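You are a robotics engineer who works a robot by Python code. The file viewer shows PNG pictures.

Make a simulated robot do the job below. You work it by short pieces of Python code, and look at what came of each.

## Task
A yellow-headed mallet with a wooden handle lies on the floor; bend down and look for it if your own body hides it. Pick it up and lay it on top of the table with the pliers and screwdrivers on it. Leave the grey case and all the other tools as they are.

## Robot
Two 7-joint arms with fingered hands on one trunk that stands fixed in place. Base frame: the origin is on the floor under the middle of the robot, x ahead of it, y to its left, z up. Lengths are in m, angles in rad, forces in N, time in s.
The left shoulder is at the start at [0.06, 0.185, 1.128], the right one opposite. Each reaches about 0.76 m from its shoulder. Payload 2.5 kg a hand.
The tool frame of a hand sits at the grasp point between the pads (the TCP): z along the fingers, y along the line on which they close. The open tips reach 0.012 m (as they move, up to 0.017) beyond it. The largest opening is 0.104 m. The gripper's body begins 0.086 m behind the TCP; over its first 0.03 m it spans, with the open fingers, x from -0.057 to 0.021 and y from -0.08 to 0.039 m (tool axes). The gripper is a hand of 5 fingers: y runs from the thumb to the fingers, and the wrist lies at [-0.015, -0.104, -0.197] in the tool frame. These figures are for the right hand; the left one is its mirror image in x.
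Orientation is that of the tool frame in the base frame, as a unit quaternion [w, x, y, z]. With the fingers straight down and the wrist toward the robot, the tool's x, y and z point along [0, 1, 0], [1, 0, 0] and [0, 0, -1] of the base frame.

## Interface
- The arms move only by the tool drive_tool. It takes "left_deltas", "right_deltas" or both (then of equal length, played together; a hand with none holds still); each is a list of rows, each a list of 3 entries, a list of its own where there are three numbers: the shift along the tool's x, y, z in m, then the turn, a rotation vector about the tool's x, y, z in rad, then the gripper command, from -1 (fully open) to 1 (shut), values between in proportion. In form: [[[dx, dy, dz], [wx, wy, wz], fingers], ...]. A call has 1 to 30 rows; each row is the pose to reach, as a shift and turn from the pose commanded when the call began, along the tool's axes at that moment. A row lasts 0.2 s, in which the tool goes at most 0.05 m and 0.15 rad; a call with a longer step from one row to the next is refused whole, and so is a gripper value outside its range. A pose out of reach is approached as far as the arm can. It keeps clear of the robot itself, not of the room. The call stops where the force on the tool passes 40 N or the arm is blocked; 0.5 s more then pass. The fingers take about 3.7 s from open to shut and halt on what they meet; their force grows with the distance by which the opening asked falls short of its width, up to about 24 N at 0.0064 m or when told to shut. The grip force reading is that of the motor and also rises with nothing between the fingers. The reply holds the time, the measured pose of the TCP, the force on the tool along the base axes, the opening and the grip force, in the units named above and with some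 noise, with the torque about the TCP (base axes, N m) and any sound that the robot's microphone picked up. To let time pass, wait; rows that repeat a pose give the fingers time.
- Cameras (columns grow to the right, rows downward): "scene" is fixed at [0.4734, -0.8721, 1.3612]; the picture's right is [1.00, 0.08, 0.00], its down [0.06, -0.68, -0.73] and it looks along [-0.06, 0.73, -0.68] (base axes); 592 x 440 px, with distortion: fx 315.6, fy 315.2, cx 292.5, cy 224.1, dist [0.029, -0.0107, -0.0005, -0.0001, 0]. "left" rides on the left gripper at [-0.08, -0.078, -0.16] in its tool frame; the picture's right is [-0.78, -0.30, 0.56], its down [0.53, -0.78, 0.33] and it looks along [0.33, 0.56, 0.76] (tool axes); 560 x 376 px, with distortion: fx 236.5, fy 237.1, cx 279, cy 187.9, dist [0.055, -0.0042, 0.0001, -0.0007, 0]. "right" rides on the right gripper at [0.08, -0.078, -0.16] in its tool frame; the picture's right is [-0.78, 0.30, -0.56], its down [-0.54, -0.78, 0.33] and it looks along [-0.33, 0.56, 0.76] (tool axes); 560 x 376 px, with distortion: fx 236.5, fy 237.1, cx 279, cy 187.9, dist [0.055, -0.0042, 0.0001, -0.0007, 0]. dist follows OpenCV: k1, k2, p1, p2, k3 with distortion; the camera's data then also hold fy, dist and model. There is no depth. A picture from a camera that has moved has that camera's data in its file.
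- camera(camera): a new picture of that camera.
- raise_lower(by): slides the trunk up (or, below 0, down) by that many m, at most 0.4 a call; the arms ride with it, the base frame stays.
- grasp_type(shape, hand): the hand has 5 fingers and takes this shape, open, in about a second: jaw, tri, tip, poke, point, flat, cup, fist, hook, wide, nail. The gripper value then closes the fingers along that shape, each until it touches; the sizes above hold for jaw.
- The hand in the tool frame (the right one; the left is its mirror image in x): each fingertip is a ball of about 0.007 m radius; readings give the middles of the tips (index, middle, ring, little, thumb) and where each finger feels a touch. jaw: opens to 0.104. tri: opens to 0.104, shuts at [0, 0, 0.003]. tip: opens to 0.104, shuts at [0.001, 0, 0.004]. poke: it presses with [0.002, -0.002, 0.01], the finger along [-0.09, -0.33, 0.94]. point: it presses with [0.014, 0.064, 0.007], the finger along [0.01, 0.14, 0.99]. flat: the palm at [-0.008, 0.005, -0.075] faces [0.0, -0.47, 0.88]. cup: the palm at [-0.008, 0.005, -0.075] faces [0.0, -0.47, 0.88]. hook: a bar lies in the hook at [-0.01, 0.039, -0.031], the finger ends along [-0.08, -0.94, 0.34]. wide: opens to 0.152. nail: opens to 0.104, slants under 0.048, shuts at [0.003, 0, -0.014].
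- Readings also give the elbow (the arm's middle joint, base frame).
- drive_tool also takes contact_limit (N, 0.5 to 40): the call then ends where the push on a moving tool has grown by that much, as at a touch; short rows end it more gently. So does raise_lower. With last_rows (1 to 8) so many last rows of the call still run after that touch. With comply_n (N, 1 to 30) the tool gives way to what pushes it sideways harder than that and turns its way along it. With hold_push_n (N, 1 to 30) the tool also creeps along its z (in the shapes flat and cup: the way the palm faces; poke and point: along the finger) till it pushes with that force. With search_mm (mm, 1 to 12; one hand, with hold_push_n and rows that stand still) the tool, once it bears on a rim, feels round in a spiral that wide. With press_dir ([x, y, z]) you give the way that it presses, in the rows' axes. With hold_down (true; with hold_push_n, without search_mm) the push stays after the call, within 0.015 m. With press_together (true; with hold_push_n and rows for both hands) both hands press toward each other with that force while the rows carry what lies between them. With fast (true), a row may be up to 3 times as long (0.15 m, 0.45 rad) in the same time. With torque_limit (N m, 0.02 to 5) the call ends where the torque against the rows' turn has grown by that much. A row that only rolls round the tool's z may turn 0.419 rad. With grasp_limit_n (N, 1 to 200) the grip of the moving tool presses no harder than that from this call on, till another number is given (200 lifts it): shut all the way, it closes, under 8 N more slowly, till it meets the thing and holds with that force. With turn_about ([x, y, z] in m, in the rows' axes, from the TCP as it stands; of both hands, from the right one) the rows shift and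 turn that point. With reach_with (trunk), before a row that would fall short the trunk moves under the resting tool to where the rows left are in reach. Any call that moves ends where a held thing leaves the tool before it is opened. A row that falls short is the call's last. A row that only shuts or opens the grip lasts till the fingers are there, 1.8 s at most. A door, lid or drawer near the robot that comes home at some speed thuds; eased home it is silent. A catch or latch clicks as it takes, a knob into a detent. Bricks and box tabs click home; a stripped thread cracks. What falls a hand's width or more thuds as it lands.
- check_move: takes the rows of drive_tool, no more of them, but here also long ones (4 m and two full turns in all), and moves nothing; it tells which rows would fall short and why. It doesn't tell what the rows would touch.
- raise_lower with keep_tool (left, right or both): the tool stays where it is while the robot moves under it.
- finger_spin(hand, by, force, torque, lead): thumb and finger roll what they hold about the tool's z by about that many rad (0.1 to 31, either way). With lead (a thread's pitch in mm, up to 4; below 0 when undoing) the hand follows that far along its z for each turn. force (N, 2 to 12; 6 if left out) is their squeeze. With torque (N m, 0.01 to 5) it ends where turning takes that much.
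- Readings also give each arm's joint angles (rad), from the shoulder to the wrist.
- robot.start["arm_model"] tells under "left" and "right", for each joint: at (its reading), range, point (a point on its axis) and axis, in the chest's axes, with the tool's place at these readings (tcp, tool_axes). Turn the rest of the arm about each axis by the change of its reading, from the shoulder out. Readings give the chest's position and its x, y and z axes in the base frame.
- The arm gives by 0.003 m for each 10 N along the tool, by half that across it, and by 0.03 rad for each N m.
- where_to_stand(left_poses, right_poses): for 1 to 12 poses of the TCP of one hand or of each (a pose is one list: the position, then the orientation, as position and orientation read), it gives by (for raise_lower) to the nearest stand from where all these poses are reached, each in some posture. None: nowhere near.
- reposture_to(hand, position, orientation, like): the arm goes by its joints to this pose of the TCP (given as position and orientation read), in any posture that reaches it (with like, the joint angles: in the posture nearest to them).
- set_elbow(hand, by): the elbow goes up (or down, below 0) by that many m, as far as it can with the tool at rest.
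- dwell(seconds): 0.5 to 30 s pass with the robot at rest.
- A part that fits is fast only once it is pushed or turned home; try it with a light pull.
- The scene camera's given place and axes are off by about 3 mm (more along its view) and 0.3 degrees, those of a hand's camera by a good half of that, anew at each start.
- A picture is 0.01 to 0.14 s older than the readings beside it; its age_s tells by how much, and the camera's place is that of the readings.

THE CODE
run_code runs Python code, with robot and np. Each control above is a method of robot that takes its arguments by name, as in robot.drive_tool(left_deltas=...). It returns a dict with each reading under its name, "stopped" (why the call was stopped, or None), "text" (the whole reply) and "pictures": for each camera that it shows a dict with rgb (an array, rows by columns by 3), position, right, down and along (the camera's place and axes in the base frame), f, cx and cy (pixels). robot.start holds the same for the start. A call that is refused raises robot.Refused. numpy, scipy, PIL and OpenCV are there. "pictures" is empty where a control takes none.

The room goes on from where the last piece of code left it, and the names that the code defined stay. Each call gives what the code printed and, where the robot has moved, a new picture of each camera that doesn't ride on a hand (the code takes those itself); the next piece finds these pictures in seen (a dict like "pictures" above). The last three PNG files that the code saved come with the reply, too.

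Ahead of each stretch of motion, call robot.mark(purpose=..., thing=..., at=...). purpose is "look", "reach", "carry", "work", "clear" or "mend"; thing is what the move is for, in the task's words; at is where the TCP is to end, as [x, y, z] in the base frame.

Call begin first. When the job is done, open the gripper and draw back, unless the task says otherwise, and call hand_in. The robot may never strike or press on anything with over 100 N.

Request:
begin()

```text
The code runs in /workdir/runs/start0.
clock: 0.0
left_position: [0.5054, 0.162, 0.9678]
left_orientation: [0.001, 0.708, 0.707, 0.0]
left_force: [-0.3, 0.5, 0.5]
left_wrist_torque: [0.01, 0.0, -0.01]
left_gripper_width: 0.1038
left_grip_force: 0.0
left_shape: jaw
left_fingertips: [[-0.0066, 0.0575, 0.0028], [0.0108, 0.0592, 0.0037], [0.0277, 0.0601, 0.0005], [0.0432, 0.0571, -0.0187], [-0.0002, -0.0583, 0.0009]]
left_joint angles: [1.082, 0.721, -0.787, 1.887, 0.812, -1.663, 0.794]
left_elbow: [0.2529, 0.3518, 1.042]
right_position: [0.4458, -0.2997, 1.0202]
right_orientation: [0.0, 0.708, 0.707, 0.0]
right_force: [0.3, -0.1, -0.4]
right_wrist_torque: [0.01, -0.01, 0.04]
right_gripper_width: 0.1038
right_grip_force: 0.1
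right_shape: jaw
right_fingertips: [[0.0059, 0.0579, 0.0033], [-0.0106, 0.0587, 0.0039], [-0.0276, 0.0591, 0.0001], [-0.0429, 0.0571, -0.0193], [0.0001, -0.0595, 0.003]]
right_joint angles: [0.895, 1.178, -0.393, 1.99, -1.967, 1.616, -2.606]
right_elbow: [0.1585, -0.4318, 1.0741]
trunk travel left (down, up): [-0.523, 0.417]
chest position: [0.0002, -0.0005, 1.1281]
chest axes: [[1.0, 0.0, 0.0], [0.0, 1.0, 0.0], [0.0, 0.0, 1.0]]
at 0 s; pictures: scene
```

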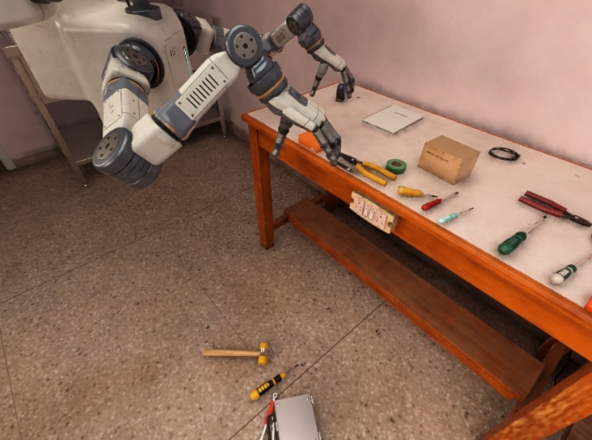

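```python
from PIL import Image
import cv2
print({k:(v if k not in('pictures','arm_model','text') else None) for k,v in robot.start.items()})
print(robot.start['arm_model'])
P={}
for c in ['scene','left','right']:
    r=robot.camera(camera=c)
    p=r['pictures'][c]; P[c]=p
    print(c,{k:v for k,v in p.items() if k!='rgb'})
    Image.fromarray(p['rgb']).resize((p['rgb'].shape[1]*2,p['rgb'].shape[0]*2),Image.LANCZOS).save(c+'.png')
```

```text
{'stopped': None, 'text': None, 'clock': 0.0, 'left_position': [0.5054, 0.162, 0.9678], 'left_orientation': [0.001, 0.708, 0.707, 0.0], 'left_force': [-0.3, 0.5, 0.5], 'left_wrist_torque': [0.01, 0.0, -0.01], 'left_gripper_width': 0.1038, 'left_grip_force': 0.0, 'left_shape': 'jaw', 'left_fingertips': [[-0.0066, 0.0575, 0.0028], [0.0108, 0.0592, 0.0037], [0.0277, 0.0601, 0.0005], [0.0432, 0.0571, -0.0187], [-0.0002, -0.0583, 0.0009]], 'left_joint angles': [1.082, 0.721, -0.787, 1.887, 0.812, -1.663, 0.794], 'left_elbow': [0.2529, 0.3518, 1.042], 'right_position': [0.4458, -0.2997, 1.0202], 'right_orientation': [0.0, 0.708, 0.707, 0.0], 'right_force': [0.3, -0.1, -0.4], 'right_wrist_torque': [0.01, -0.01, 0.04], 'right_gripper_width': 0.1038, 'right_grip_force': 0.1, 'right_shape': 'jaw', 'right_fingertips': [[0.0059, 0.0579, 0.0033], [-0.0106, 0.0587, 0.0039], [-0.0276, 0.0591, 0.0001], [-0.0429, 0.0571, -0.0193], [0.0001, -0.0595, 0.003]], 'right_joint angles': [0.895, 1.178, -0.393, 1.99, -1.967, 1.616, -2.606], 'right_elbow': [0.1585, -0.4318, 1.0741], 'trunk travel left (down, up)': [-0.523, 0.417], 'chest position': [0.0002, -0.0005, 1.1281], 'chest axes': [[1.0, 0.0, 0.0], [0.0, 1.0, 0.0], [0.0, 0.0, 1.0]], 'pictures': None, 'arm_model': None}
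{'left': {'at': [1.0828, 0.72152, -0.78627, 1.88635, 0.8121, -1.66417, 0.79465], 'range': [[-1.15192, 2.96706], [-0.40143, 2.56563], [-2.56563, 2.56563], [0.03491, 2.51327], [-2.86234, 2.86234], [-2.00713, 2.00713], [-3.00197, 3.00197]], 'point': [[0.06, 0.1262, 0.0], [0.06, 0.185, 0.0], [0.1137, 0.2385, -0.0285], [0.2539, 0.3527, -0.087], [0.3129, 0.3029, -0.05], [0.4016, 0.1773, 0.0373], [0.4346, 0.1773, -0.0066]], 'axis': [[0.0, -1.0, 0.0], [0.4689, 0.0, 0.8833], [-0.6632, -0.6605, 0.3521], [0.0803, -0.5305, -0.8439], [-0.5015, 0.7102, -0.4941], [-0.5699, -0.7009, -0.4289], [-0.6013, 0.0, 0.799]], 'slides': [False, False, False, False, False, False, False], 'tcp': [0.5059, 0.1623, -0.16], 'tool_axes': [[-0.0004, 1.0, -0.0003], [1.0, 0.0004, -0.0006], [-0.0006, -0.0003, -1.0]]}, 'right': {'at': [0.8957, 1.17757, -0.39357, 1.9895, -1.96699, 1.61687, -2.60647], 'range': [[-1.15192, 2.96706], [-0.40143, 2.56563], [-2.56563, 2.56563], [0.03491, 2.51327], [-2.86234, 2.86234], [-2.00713, 2.00713], [-3.00197, 3.00197]], 'point': [[0.06, -0.1262, 0.0], [0.06, -0.185, 0.0], [0.0842, -0.2598, -0.0194], [0.1578, -0.4315, -0.0547], [0.225, -0.4047, -0.0089], [0.3414, -0.3146, 0.089], [0.3745, -0.3146, 0.0451]], 'axis': [[0.0, -1.0, 0.0], [-0.625, 0.0, -0.7806], [0.2991, -0.9237, -0.2395], [-0.4262, -0.3539, 0.8325], [0.6583, 0.5098, 0.5538], [-0.4079, 0.8599, -0.3068], [0.6017, 0.0005, -0.7987]], 'slides': [False, False, False, False, False, False, False], 'tcp': [0.4458, -0.2995, -0.1083], 'tool_axes': [[-0.0007, 1.0, 0.0001], [1.0, 0.0007, -0.0002], [-0.0002, 0.0001, -1.0]]}}
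scene {'position': array([ 0.4734, -0.8721,  1.3612]), 'right': array([0.9965, 0.0833, 0.    ]), 'down': array([ 0.057 , -0.6822, -0.729 ]), 'along': array([-0.0607,  0.7264, -0.6846]), 'f': 315.6, 'cx': 292.5, 'cy': 224.1, 'fy': 315.2, 'dist': array([ 0.029 , -0.0107, -0.0005, -0.0001,  0.    ]), 'model': 'radial', 'age_s': 0.043}
left {'position': array([0.4287, 0.0814, 1.1273]), 'right': array([-0.2967, -0.776 , -0.5567]), 'down': array([-0.7768,  0.5351, -0.3319]), 'along': array([ 0.5554,  0.334 , -0.7616]), 'f': 236.5, 'cx': 279.0, 'cy': 187.9, 'fy': 237.1, 'dist': array([ 0.055 , -0.0042,  0.0001, -0.0007,  0.    ]), 'model': 'radial', 'age_s': 0.042}
right {'position': array([ 0.3681, -0.2196,  1.1813]), 'right': array([ 0.2977, -0.776 ,  0.5561]), 'down': array([-0.7762, -0.5359, -0.3322]), 'along': array([ 0.5558, -0.3327, -0.7618]), 'f': 236.5, 'cx': 279.0, 'cy': 187.9, 'fy': 237.1, 'dist': array([ 0.055 , -0.0042,  0.0001, -0.0007,  0.    ]), 'model': 'radial', 'age_s': 0.029}
at 0 s; pictures: scene.png, left.png, right.png
```

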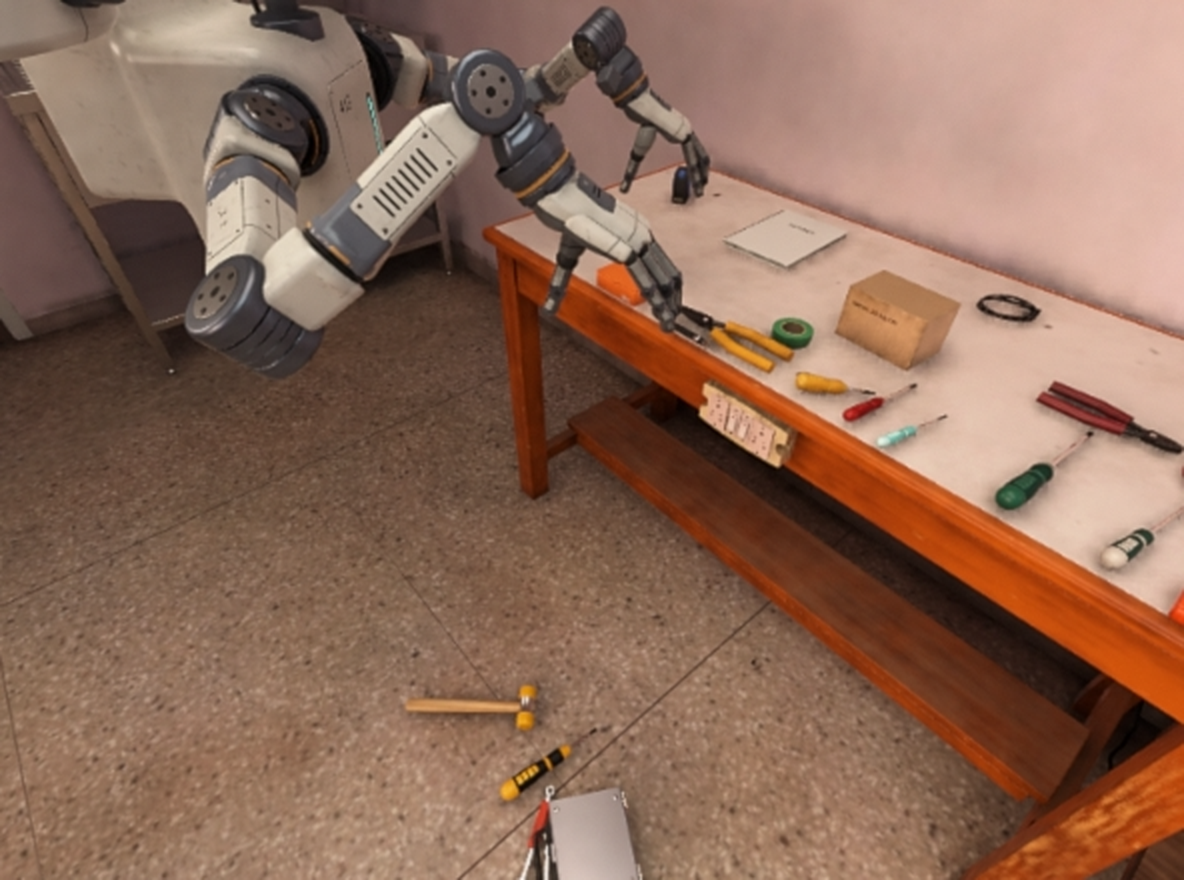

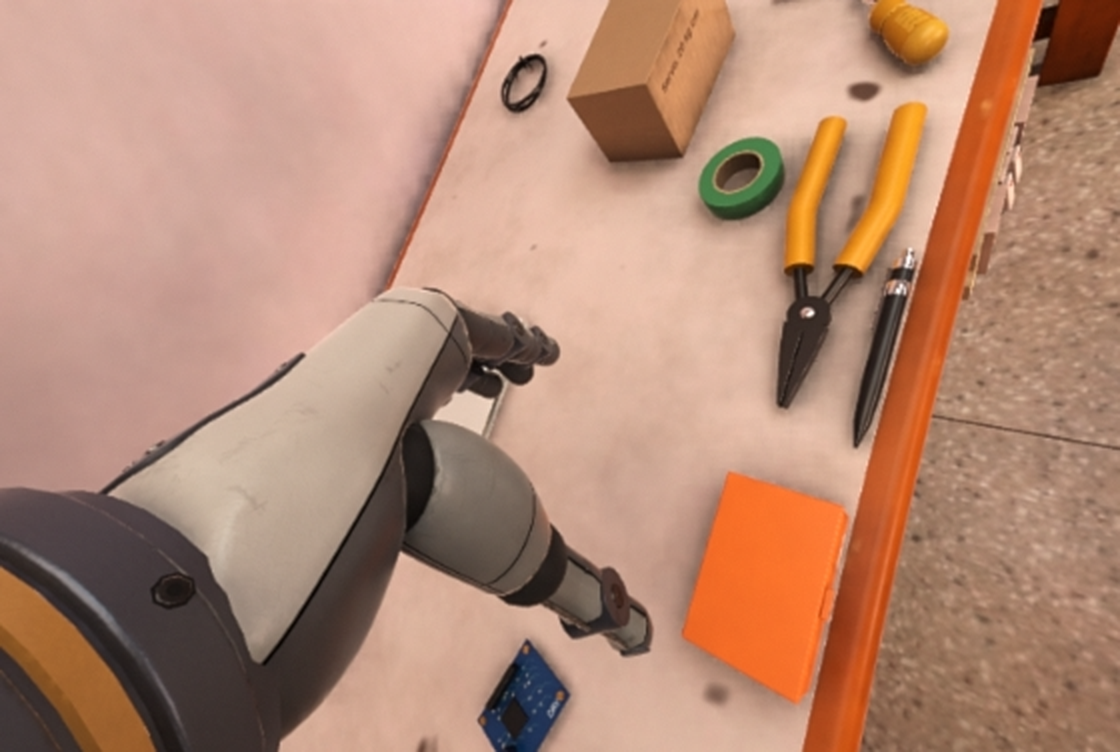

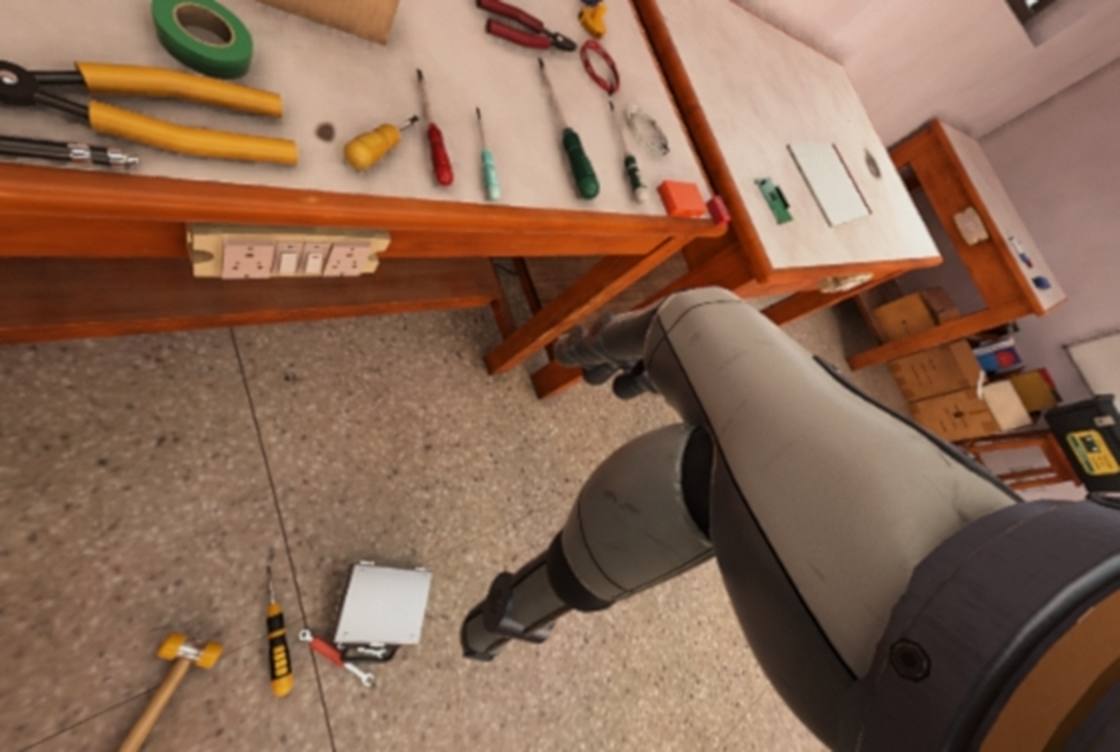

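```python
def ray(p,u,v):
    K=np.array([[p['f'],0,p['cx']],[0,p['fy'],p['cy']],[0,0,1]])
    x,y=cv2.undistortPoints(np.array([[[u,v]]],float),K,np.array(p['dist']))[0,0]
    d=x*np.array(p['right'])+y*np.array(p['down'])+np.array(p['along'])
    return np.array(p['position']),d/np.linalg.norm(d)
def onz(p,u,v,z):
    o,d=ray(p,u,v); return o+d*(z-o[2])/d[2]
def tri(*obs):
    A=np.zeros((3,3));b=np.zeros(3);R=[]
    for p,u,v in obs:
        o,d=ray(p,u,v);M=np.eye(3)-np.outer(d,d);A+=M;b+=M@o;R.append((o,M))
    x=np.linalg.solve(A,b)
    return x.round(4),[round(float(np.linalg.norm(M@(x-o))),4) for o,M in R]
def proj(p,X):
    X=np.atleast_2d(X)-np.array(p['position'])
    C=np.stack([X@np.array(p[k]) for k in('right','down','along')],1)
    K=np.array([[p['f'],0,p['cx']],[0,p['fy'],p['cy']],[0,0,1]])
    return cv2.projectPoints(C,np.zeros(3),np.zeros(3),K,np.array(p['dist']))[0][:,0]
def crop(p,u0,v0,u1,v1,s,name):
    im=Image.fromarray(p['rgb']).crop((u0,v0,u1,v1)).resize(((u1-u0)*s,(v1-v0)*s),Image.BICUBIC); im.save(name)
crop(P['scene'],190,325,330,440,8,'a.png')
crop(P['right'],40,270,230,376,6,'b.png')
crop(P['scene'],230,70,500,240,5,'c.png')
S,L,R=P['scene'],P['left'],P['right']
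print('head',tri((S,263.5,353.5),(R,95,325.5)))
print('tape',tri((S,396,164),(L,371,86),(R,102,11)))
print('plier handle end',tri((S,385,184),(L,455,53),(R,148,76)))
print('yellow sd',tri((S,402,190),(L,462,19),(R,180,77)))
for uv in [(203,353),(260,353),(264,343),(263,364)]: print(uv,onz(S,*uv,0.015))
```

```text
head (array([ 0.2902, -0.2649,  0.0036]), [0.0056, 0.0056])
tape (array([0.7235, 0.0132, 0.814 ]), [0.0044, 0.0054, 0.005])
plier handle end (array([ 0.681 , -0.0852,  0.8056]), [0.0023, 0.0022, 0.0033])
yellow sd (array([ 0.7218, -0.119 ,  0.809 ]), [0.0042, 0.0032, 0.0031])
(203, 353) [ 0.03649707 -0.28813068  0.015     ]
(260, 353) [ 0.28187181 -0.26854362  0.015     ]
(264, 343) [ 0.29236764 -0.22264649  0.015     ]
(263, 364) [ 0.30197773 -0.31400434  0.015     ]
at 0 s; pictures: a.png, b.png, c.png
```

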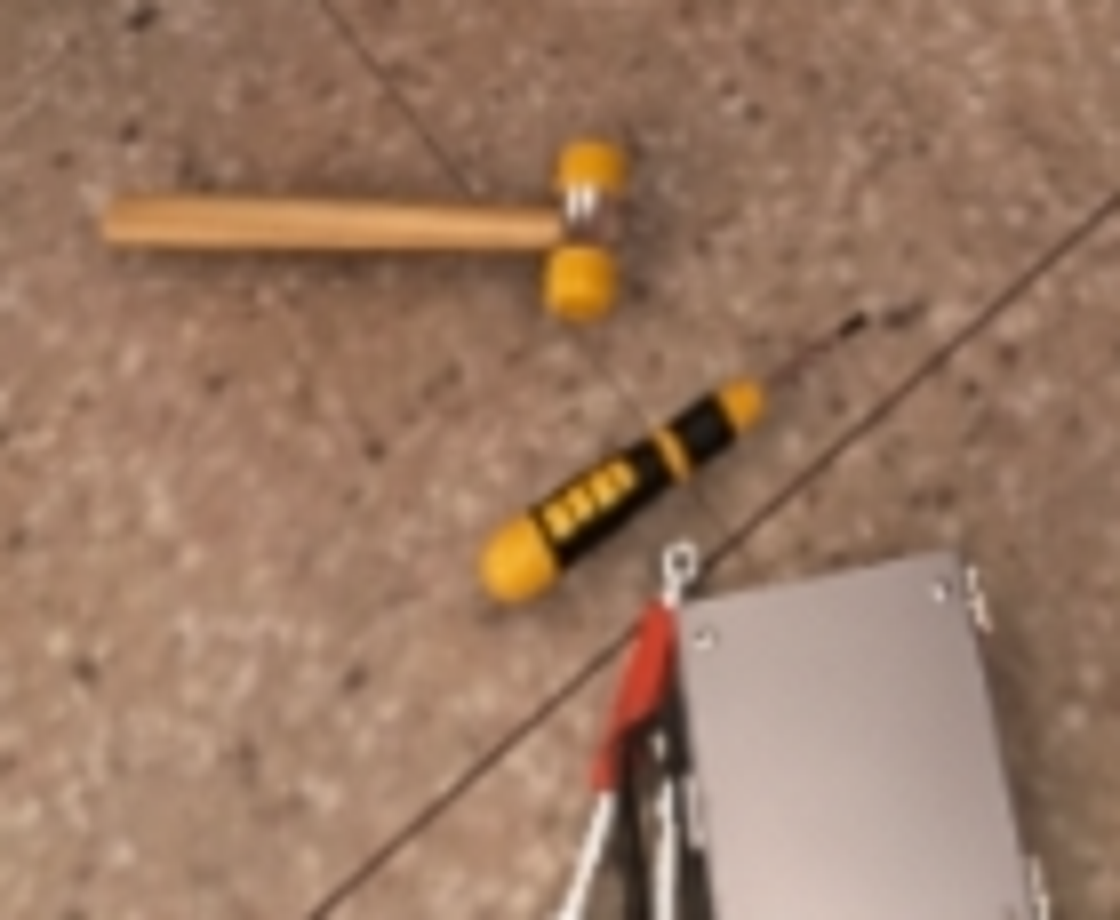

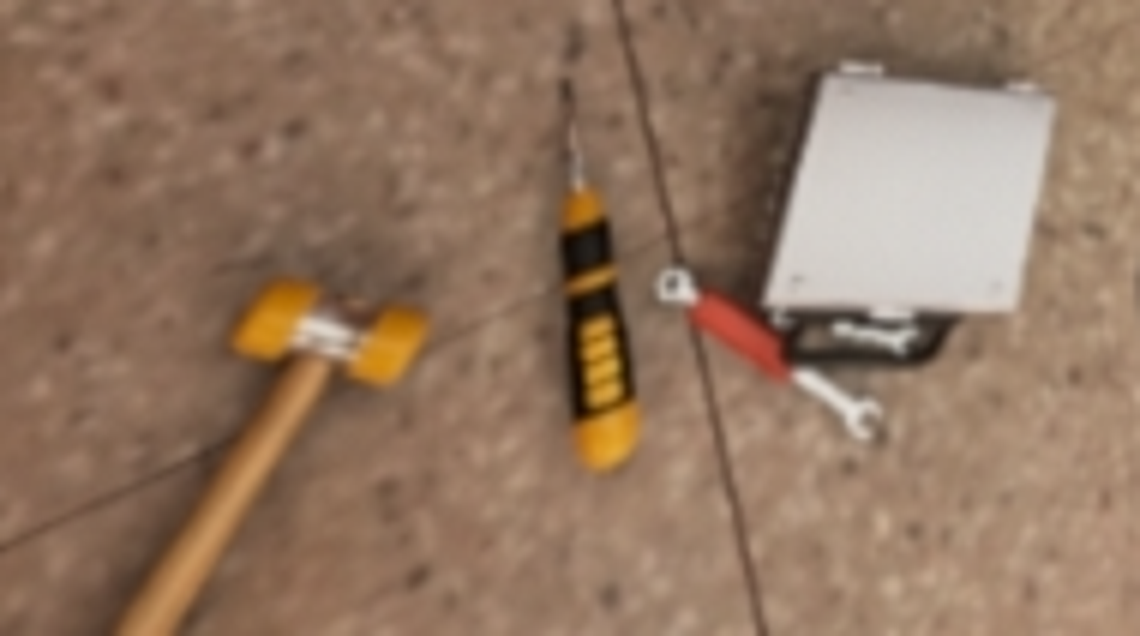

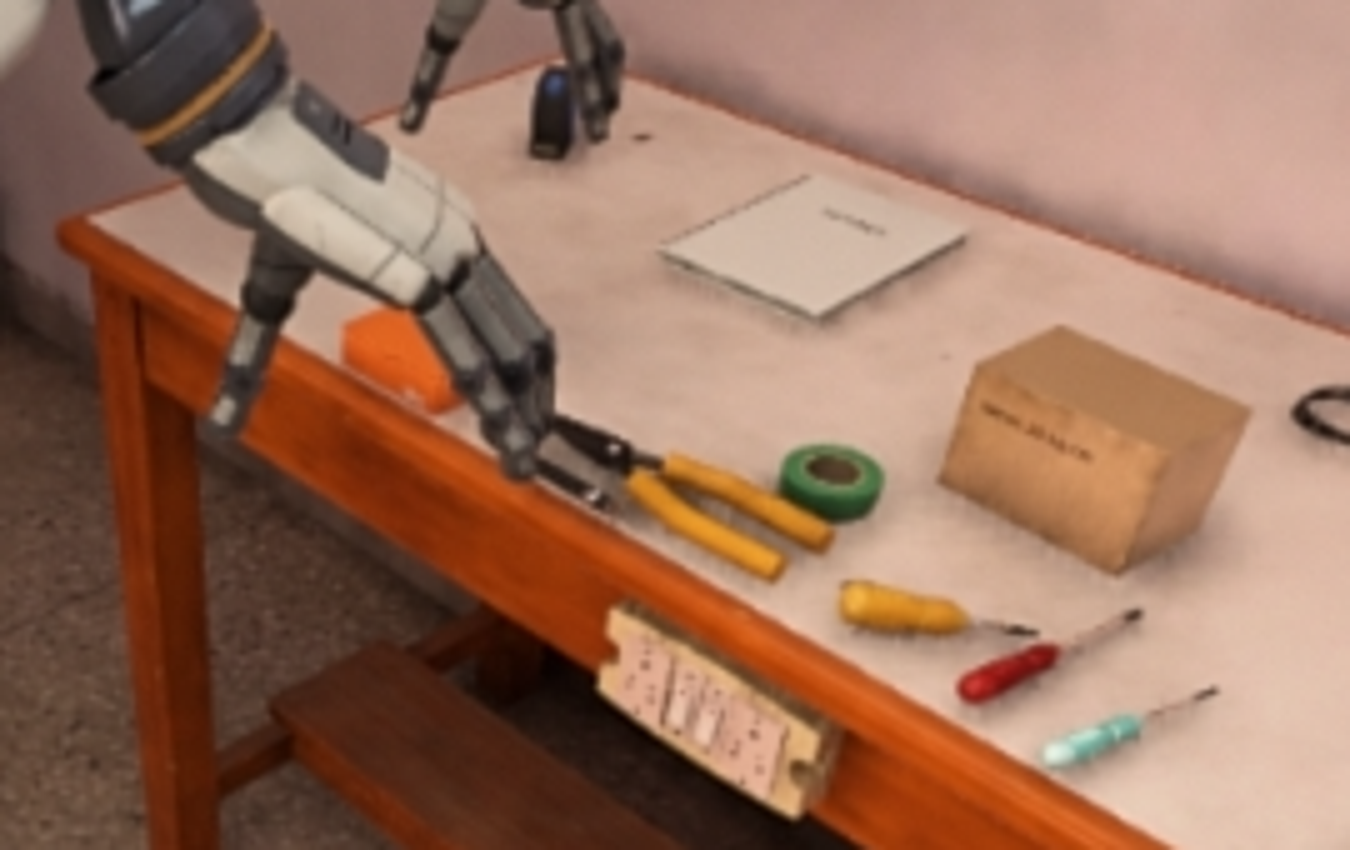

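```python
print('spot',tri((L,432,45.5),(R,162.5,65.5)))
print('box corner',tri((S,230+938/5,70+481/5),(L,341,78)))
print('box corner2',tri((S,230+1118/5,70+573/5),(R,193.5,22)))
print('little spot',tri((S,230+945/5,70+356/5),(L,267,123.3)))
def ortho(p,z,x0,x1,y0,y1,res,name,grid=0.1):
    xs=np.arange(x1,x0,-res);ys=np.arange(y1,y0,-res)
    X,Y=np.meshgrid(xs,ys,indexing='ij')
    pts=np.stack([X.ravel(),Y.ravel(),np.full(X.size,z)],1)
    D=pts-np.array(p['position'])
    C=np.stack([D@np.array(p[k]) for k in('right','down','along')],1)
    x=C[:,0]/C[:,2];y=C[:,1]/C[:,2];r2=x*x+y*y;k=p['dist']
    f=1+k[0]*r2+k[1]*r2*r2
    u=(x*f+2*k[2]*x*y+k[3]*(r2+2*x*x))*p['f']+p['cx'];v=(y*f+k[2]*(r2+2*y*y)+2*k[3]*x*y)*p['fy']+p['cy']
    bad=(C[:,2]<0.02)|(r2>3);u[bad]=-9;v[bad]=-9
    im=cv2.remap(p['rgb'],u.reshape(X.shape).astype('f4'),v.reshape(X.shape).astype('f4'),cv2.INTER_CUBIC)
    im=np.ascontiguousarray(im)
    for g in np.arange(np.ceil(x0/grid)*grid,x1,grid):
        r=int(round((x1-g)/res));cv2.line(im,(0,r),(im.shape[1],r),(0,255,255),1);cv2.putText(im,'x%.2f'%g,(2,r-2),0,0.45,(0,0,255),1)
    for g in np.arange(np.ceil(y0/grid)*grid,y1,grid):
        c=int(round((y1-g)/res));cv2.line(im,(c,0),(c,im.shape[0]),(0,255,255),1);cv2.putText(im,'y%.2f'%g,(c+2,12),0,0.45,(0,0,255),1)
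    Image.fromarray(im).save(name)
ortho(S,0.795,0.1,1.2,-0.6,0.8,0.00125,'a.png')
ortho(L,0.795,0.1,1.2,-0.6,0.8,0.00125,'b.png')
ortho(S,0.0,-0.2,1.3,-0.8,0.8,0.0015,'c.png')
```

```text
spot (array([ 0.7222, -0.0831,  0.8005]), [0.0008, 0.0008])
box corner (array([0.8011, 0.0326, 0.7943]), [0.0029, 0.0029])
box corner2 (array([ 0.8901, -0.0578,  0.7929]), [0.0015, 0.0015])
little spot (array([0.8397, 0.2015, 0.7927]), [0.0031, 0.0031])
at 0 s; pictures: a.png, b.png, c.png
```

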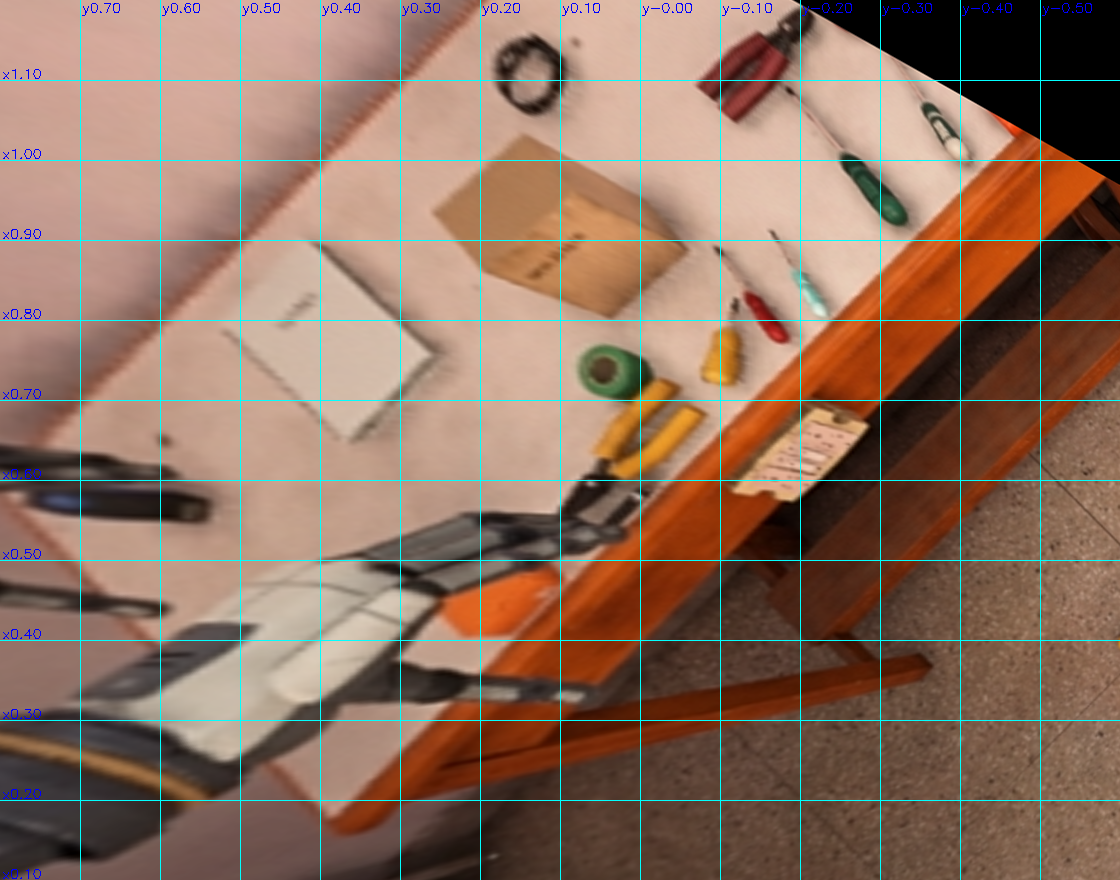

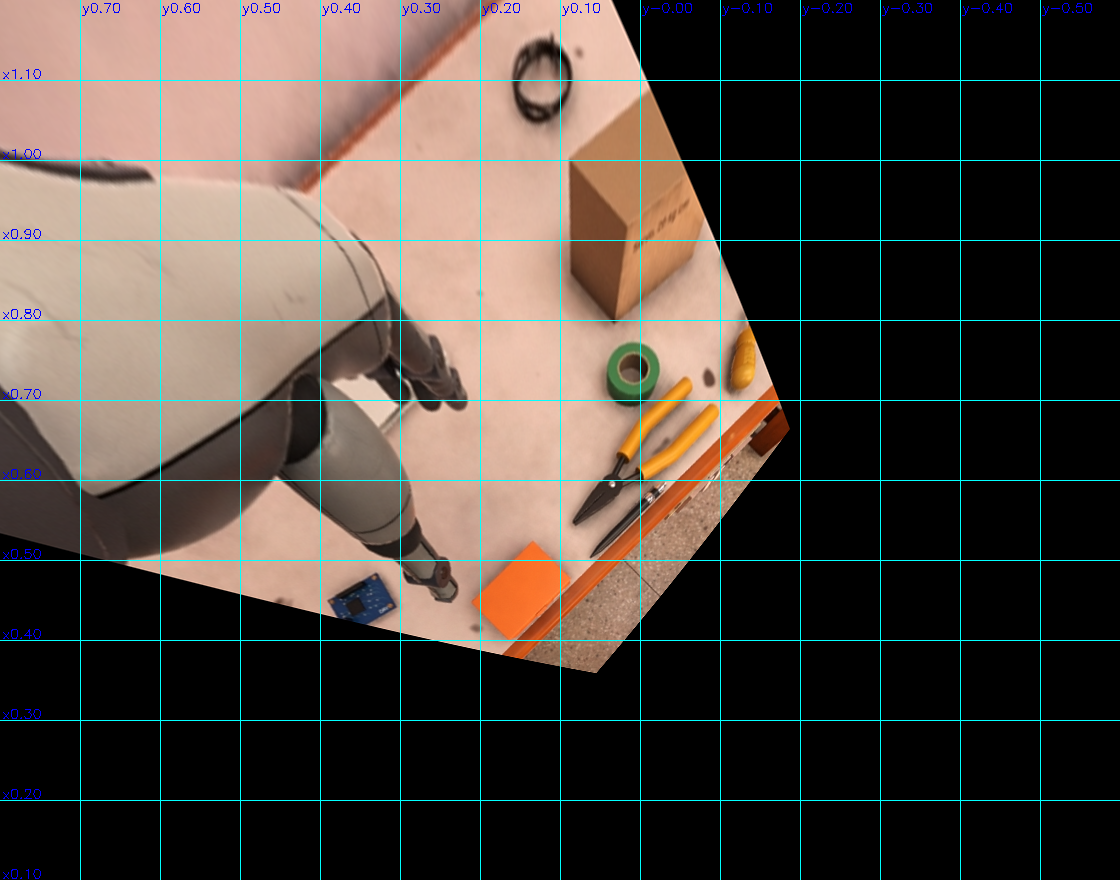

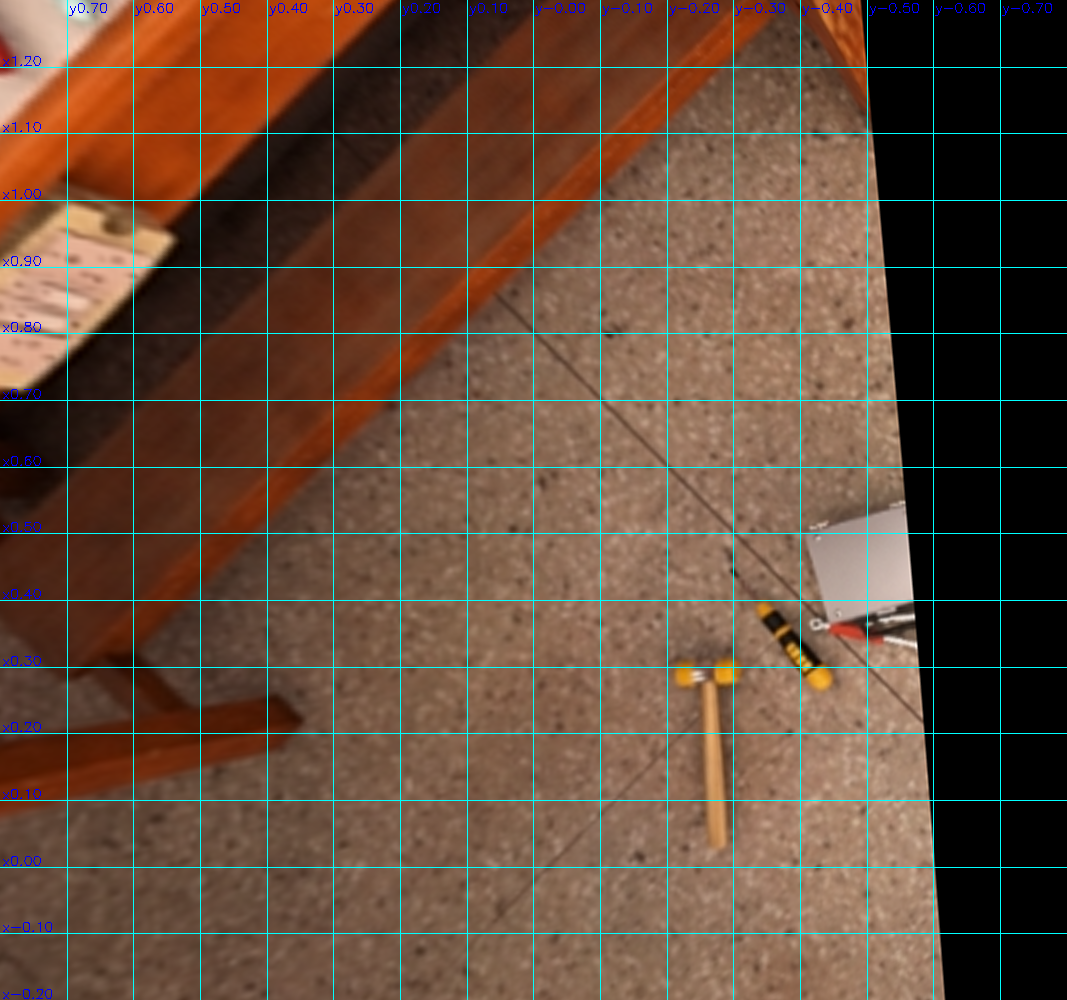

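```python
from scipy.spatial.transform import Rotation as Ro, Slerp
from scipy.optimize import least_squares
AM=robot.start['arm_model']
def fk(h,q,cz=1.128):
    m=AM[h];Rm=np.eye(3);t=np.zeros(3);pts=[]
    for i in range(7):
        p=np.array(m['point'][i]);a=np.array(m['axis'][i]);a/=np.linalg.norm(a)
        pts.append(Rm@p+t)
        Ri=Ro.from_rotvec(a*(q[i]-m['at'][i])).as_matrix()
        t=Rm@(p-Ri@p)+t;Rm=Rm@Ri
    o=np.array([0,0,cz])
    return Rm@np.array(m['tcp'])+t+o,Rm@np.array(m['tool_axes']).T,np.array(pts)+o
def ori(yaw,tilt=0,roll=0):
    # yaw: heading of tool y (deg); tilt>0: fingers point forward along it
    a=np.radians(yaw);y=np.array([np.cos(a),np.sin(a),0]);z=np.array([0,0,-1.]);x=np.cross(y,z)
    return Ro.from_matrix(np.stack([x,y,z],1))*Ro.from_rotvec([0,np.radians(roll),0])*Ro.from_rotvec([-np.radians(tilt),0,0])
def q4(r): x,y,z,w=r.as_quat();return [float(w),float(x),float(y),float(z)]
def rq(q): return Ro.from_quat([q[1],q[2],q[3],q[0]])
def ik(h,p,r,q0,cz=1.128,w=0.003):
    lo,hi=np.array(AM[h]['range']).T
    def f(q):
        a,b,_=fk(h,q,cz)
        return np.r_[a-p,0.3*(Ro.from_matrix(b)*r.inv()).as_rotvec(),w*(q-q0)]
    s=least_squares(f,np.clip(q0,lo+1e-3,hi-1e-3),bounds=(lo,hi))
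    return s.x,np.linalg.norm(s.fun[:6])
st=robot.start
def rel(p0,r0,p,r,g): return [r0.inv().apply(np.array(p)-p0).tolist(),(r0.inv()*r).as_rotvec().tolist(),float(g)]
print(ori(90,10).as_matrix().round(2))
for t in (0,10,15,20):
    print('grasp tilt',t,robot.where_to_stand(right_poses=[[0.215,-0.272,0.013]+q4(ori(94,t))])['text'])
for p,yaw in (([0.58,0.23,0.81],18),([0.56,0.25,0.81],10),([0.33,0.36,0.81],30),([0.35,0.34,0.81],0)):
  for t in (0,10,20):
    print('place',p,yaw,t,robot.where_to_stand(right_poses=[p+q4(ori(yaw,t))])['text'])
p0=np.array(st['left_position']);r0=rq(st['left_orientation'])
r=robot.check_move(left_deltas=[rel(p0,r0,[0.3,0.09,0.9],ori(-35),-1),rel(p0,r0,[0.255,0.095,0.76],ori(-45),-1)])
print(r)
```

```text
[[-1.    0.    0.  ]
 [ 0.    0.98  0.17]
 [ 0.    0.17 -0.98]]
grasp tilt 0 by: -0.5
grasp tilt 10 by: None
grasp tilt 15 by: None
grasp tilt 20 by: None
place [0.58, 0.23, 0.81] 18 0 by: None
place [0.58, 0.23, 0.81] 18 10 by: None
place [0.58, 0.23, 0.81] 18 20 by: None
place [0.56, 0.25, 0.81] 10 0 by: None
place [0.56, 0.25, 0.81] 10 10 by: None
place [0.56, 0.25, 0.81] 10 20 by: None
place [0.33, 0.36, 0.81] 30 0 by: None
place [0.33, 0.36, 0.81] 30 10 by: None
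place [0.33, 0.36, 0.81] 30 20 by: None
place [0.35, 0.34, 0.81] 0 0 by: None
place [0.35, 0.34, 0.81] 0 10 by: None
place [0.35, 0.34, 0.81] 0 20 by: None
{'stopped': None, 'text': 'left hand would fall short: row 1, 2 (row 1: joint 4 at its end (1 is at the shoulder); short by 0.051 m and 0.14 rad; another posture of the arm reaches the last pose; with reach_with the robot looks for a place from which the rows are in reach)\nleft fingertips at the last pose, as now bent (base frame): [[0.292, 0.05, 0.758], [0.305, 0.061, 0.757], [0.317, 0.073, 0.761], [0.326, 0.085, 0.78], [0.213, 0.137, 0.759]]', 'left hand would fall short': 'row 1, 2 (row 1: joint 4 at its end (1 is at the shoulder); short by 0.051 m and 0.14 rad; another posture of the arm reaches the last pose; with reach_with the robot looks for a place from which the rows are in reach)', 'left fingertips at the last pose, as now bent (base frame)': [[0.292, 0.05, 0.758], [0.305, 0.061, 0.757], [0.317, 0.073, 0.761], [0.326, 0.085, 0.78], [0.213, 0.137, 0.759]], 'pictures': {}}
at 0 s; pictures: scene
```

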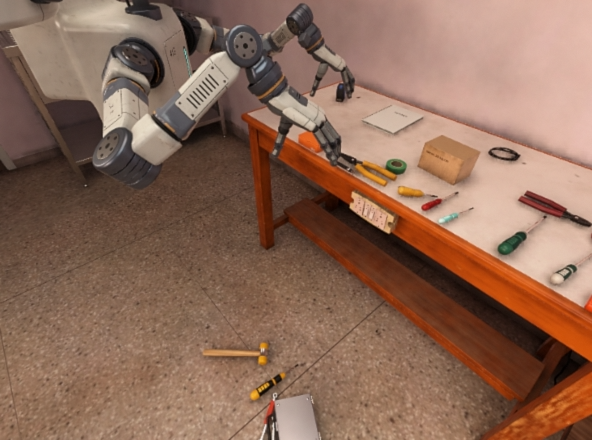

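```python
import time
def can(h,p,r):
    t=robot.where_to_stand(**{h+'_poses':[list(map(float,p))+q4(r)]})
    return t.get('by')
t0=time.time()
print(robot.where_to_stand(right_poses=[[0.6,0.1,0.81]+q4(ori(30,20))]),time.time()-t0)
for p in ([0.57,0.15],[0.62,0.13],[0.66,0.11],[0.70,0.1],[0.55,0.2],[0.6,0.2]):
    for yaw in (0,25,45,70,90):
        print(p,yaw,[can('right',p+[0.81],ori(yaw,t)) for t in (0,15,30,45)])
    print(time.time()-t0)
```

```text
{'stopped': None, 'text': 'by: -0.1', 'by': -0.1, 'pictures': {}} 0.1153557300567627
[0.57, 0.15] 0 [None, -0.3, -0.1, -0.2]
[0.57, 0.15] 25 [None, -0.1, -0.2, -0.1]
[0.57, 0.15] 45 [None, -0.1, -0.2, -0.2]
[0.57, 0.15] 70 [None, None, -0.2, -0.2]
[0.57, 0.15] 90 [None, None, None, None]
2.4859671592712402
[0.62, 0.13] 0 [None, None, -0.3, -0.2]
[0.62, 0.13] 25 [None, -0.1, -0.2, -0.2]
[0.62, 0.13] 45 [None, None, -0.2, -0.2]
[0.62, 0.13] 70 [None, None, None, None]
[0.62, 0.13] 90 [None, None, None, None]
4.734125137329102
[0.66, 0.11] 0 [None, None, -0.2, -0.2]
[0.66, 0.11] 25 [None, None, -0.2, -0.2]
[0.66, 0.11] 45 [None, None, -0.2, -0.2]
[0.66, 0.11] 70 [None, None, None, None]
[0.66, 0.11] 90 [None, None, None, None]
6.942400693893433
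[0.7, 0.1] 0 [None, None, None, None]
[0.7, 0.1] 25 [None, None, None, -0.2]
[0.7, 0.1] 45 [None, None, None, None]
[0.7, 0.1] 70 [None, None, None, None]
[0.7, 0.1] 90 [None, None, None, None]
9.197908878326416
[0.55, 0.2] 0 [None, None, -0.1, -0.2]
[0.55, 0.2] 25 [None, -0.3, -0.1, -0.2]
[0.55, 0.2] 45 [None, -0.1, -0.2, -0.2]
[0.55, 0.2] 70 [None, None, -0.2, -0.2]
[0.55, 0.2] 90 [None, None, None, None]
11.649315595626831
[0.6, 0.2] 0 [None, None, None, None]
[0.6, 0.2] 25 [None, None, -0.3, -0.2]
[0.6, 0.2] 45 [None, None, -0.2, -0.2]
[0.6, 0.2] 70 [None, None, None, None]
[0.6, 0.2] 90 [None, None, None, None]
13.882256746292114
at 0 s; pictures: scene
```

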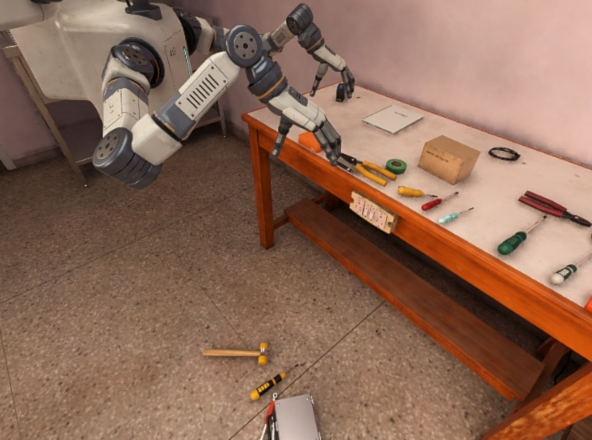

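```python
np.set_printoptions(precision=3,suppress=True,linewidth=160)
print('orange corner',tri((S,230+345/5,70+325/5),(L,399,351)), tri((S,230+385/5,70+305/5),(L,341.5,317.5)))
for uv in [(364.5,236.5),(424,256),(399,351),(341.5,317.5)]: print('orange',onz(L,*uv,0.82))
for uv in [(264,320),(285,348),(239,360)]: print('pcb',onz(L,*uv,0.8))
print('plier tip',onz(L,391.5,203,0.8),'tape',onz(L,371,86,0.814))
def sim(h,q,way,n=8):
    # way: list of (p,r,cz)
    for (pa,ra,ca),(pb,rb,cb) in zip(way[:-1],way[1:]):
        sl=Slerp([0,1],Ro.concatenate([ra,rb]))
        for s in np.linspace(0,1,n+1)[1:]:
            p=np.array(pa)*(1-s)+np.array(pb)*s;c=ca*(1-s)+cb*s
            q,e=ik(h,p,sl(s),q,c)
            if abs(s-0.5)<1e-6 or s==1: print(p,q,'err %.4f'%e,'elbow',fk(h,q,c)[2][3])
    return q
qR=np.array(st['right_joint angles']);pR=np.array(st['right_position'])
for yaw in (-86,94):
    print(yaw)
    sim('right',qR,[(pR,ori(0),1.128),([0.25,-0.28,0.68],ori(yaw,12),1.128),([0.23,-0.272,0.017],ori(yaw,12),0.61),([0.27,-0.27,0.2],ori(yaw,12),0.61),([0.42,-0.2,0.92],ori(yaw*0.2,12),1.05),([0.57,0.225,0.9],ori(50,15),1.03),([0.57,0.225,0.815],ori(50,15),1.03)])
for yaw in (45,50,55):
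  for p in ([0.57,0.225],[0.56,0.225],[0.58,0.21],[0.57,0.21]):
    print(p,yaw,[can('right',p+[0.815],ori(yaw,t)) for t in (10,13,16,20,25)])
print([can('right',[0.23,-0.272,0.016],ori(-86,t)) for t in (0,10,15,20,25)])
```

```text
orange corner (array([0.407, 0.155, 0.827]), [0.0037, 0.0037]) (array([0.441, 0.199, 0.821]), [0.0047, 0.0047])
orange [0.516 0.131 0.82 ]
orange [0.47  0.086 0.82 ]
orange [0.403 0.157 0.82 ]
orange [0.446 0.2   0.82 ]
pcb [0.482 0.325 0.8  ]
pcb [0.44  0.301 0.8  ]
pcb [0.449 0.385 0.8  ]
plier tip [0.544 0.082 0.8  ] tape [0.718 0.01  0.814]
-86
[ 0.348 -0.29   0.85 ] [ 0.309  1.172 -0.679  2.463 -2.815  1.833 -1.482] err 0.0000 elbow [ 0.11  -0.429  1.022]
[ 0.25 -0.28  0.68] [ 0.672  0.81  -1.734  1.974 -2.707  2.004 -0.208] err 0.0000 elbow [ 0.182 -0.367  0.969]
[ 0.24  -0.276  0.349] [ 0.57   0.671 -1.779  1.67  -2.772  1.824 -0.176] err 0.0000 elbow [ 0.177 -0.338  0.679]
[ 0.23  -0.272  0.017] [ 0.466  0.49  -1.801  1.278 -2.808  1.611 -0.165] err 0.0000 elbow [ 0.167 -0.295  0.387]
[ 0.25  -0.271  0.109] [ 0.606  0.687 -1.76   1.735 -2.747  1.879 -0.195] err 0.0000 elbow [ 0.183 -0.341  0.426]
[ 0.27 -0.27  0.2 ] [ 0.985  0.772 -1.954  2.06  -2.453  2.007 -0.085] err 0.0000 elbow [ 0.228 -0.36   0.49 ]
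[ 0.345 -0.235  0.56 ] [ 1.612  0.838 -2.131  2.458 -2.426  1.96  -0.567] err 0.0000 elbow [ 0.253 -0.374  0.827]
[ 0.42 -0.2   0.92] [ 2.069  1.089 -1.909  2.427 -2.198  1.521 -1.486] err 0.0000 elbow [ 0.188 -0.416  1.112]
[0.495 0.012 0.91 ] [ 1.91   0.489 -1.811  1.946 -2.202  1.102 -1.724] err 0.0000 elbow [ 0.295 -0.295  1.118]
[0.57  0.225 0.9  ] [ 1.658 -0.235 -1.591  0.725 -1.596  0.703 -3.002] err 0.0014 elbow [ 0.317 -0.103  1.052]
[0.57  0.225 0.857] [ 1.587 -0.239 -1.659  0.719 -1.604  0.619 -2.998] err 0.0000 elbow [ 0.318 -0.102  1.032]
[0.57  0.225 0.815] [ 1.512 -0.254 -1.728  0.69  -1.608  0.532 -3.002] err 0.0004 elbow [ 0.316 -0.098  1.012]
94
[ 0.348 -0.29   0.85 ] [-0.527  2.288 -0.457  2.003 -2.307 -0.508 -2.455] err 0.0000 elbow [ 0.161 -0.394  1.267]
[ 0.25 -0.28  0.68] [-1.152  2.068 -0.137  1.763 -2.862 -0.711 -2.886] err 0.0565 elbow [ 0.184 -0.424  1.161]
[ 0.24  -0.276  0.349] [-1.152  1.96  -0.17   1.825 -2.862 -0.577 -3.001] err 0.1166 elbow [ 0.159 -0.436  0.891]
[ 0.23  -0.272  0.017] [-1.152  1.905 -0.185  1.85  -2.862 -0.495 -3.002] err 0.1797 elbow [ 0.146 -0.441  0.627]
[ 0.25  -0.271  0.109] [-1.152  2.005 -0.143  1.82  -2.862 -0.598 -2.948] err 0.1032 elbow [ 0.169 -0.431  0.637]
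[ 0.27 -0.27  0.2 ] [-1.152  2.141 -0.081  1.728 -2.862 -0.774 -2.787] err 0.0304 elbow [ 0.2   -0.413  0.651]
[ 0.345 -0.235  0.56 ] [-0.491  2.169 -0.349  2.101 -2.44  -0.429 -2.503] err 0.0000 elbow [ 0.146 -0.412  0.95 ]
[ 0.42 -0.2   0.92] [-0.14   2.253  0.041  2.335 -2.049  0.352 -1.989] err 0.0000 elbow [ 0.104 -0.394  1.216]
[0.495 0.012 0.91 ] [-1.136  2.566  1.188  1.907 -2.029  0.707 -2.082] err 0.0002 elbow [ 0.278 -0.317  1.133]
[0.57  0.225 0.9  ] [-1.152  2.566  1.193  1.852 -1.966  0.345 -2.306] err 0.1913 elbow [ 0.279 -0.316  1.12 ]
[0.57  0.225 0.857] [-1.152  2.566  1.114  1.877 -2.118  0.299 -2.167] err 0.2009 elbow [ 0.279 -0.317  1.118]
[0.57  0.225 0.815] [-1.152  2.566  1.039  1.899 -2.3    0.263 -1.998] err 0.2138 elbow [ 0.28  -0.318  1.117]
[0.57, 0.225] 45 [None, None, None, -0.2, -0.2]
[0.56, 0.225] 45 [None, None, -0.2, -0.2, -0.2]
[0.58, 0.21] 45 [None, None, None, -0.1, -0.2]
[0.57, 0.21] 45 [None, None, -0.2, -0.1, -0.2]
[0.57, 0.225] 50 [None, None, None, -0.2, -0.2]
[0.56, 0.225] 50 [None, None, -0.2, -0.2, -0.2]
[0.58, 0.21] 50 [None, None, None, -0.1, -0.2]
[0.57, 0.21] 50 [None, None, -0.1, -0.1, -0.2]
[0.57, 0.225] 55 [None, None, None, -0.2, -0.2]
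[0.56, 0.225] 55 [None, None, None, -0.1, -0.2]
[0.58, 0.21] 55 [None, None, None, None, -0.2]
[0.57, 0.21] 55 [None, None, None, -0.1, -0.2]
[-0.5, -0.5, -0.5, -0.5, None]
at 0 s; pictures: scene
```

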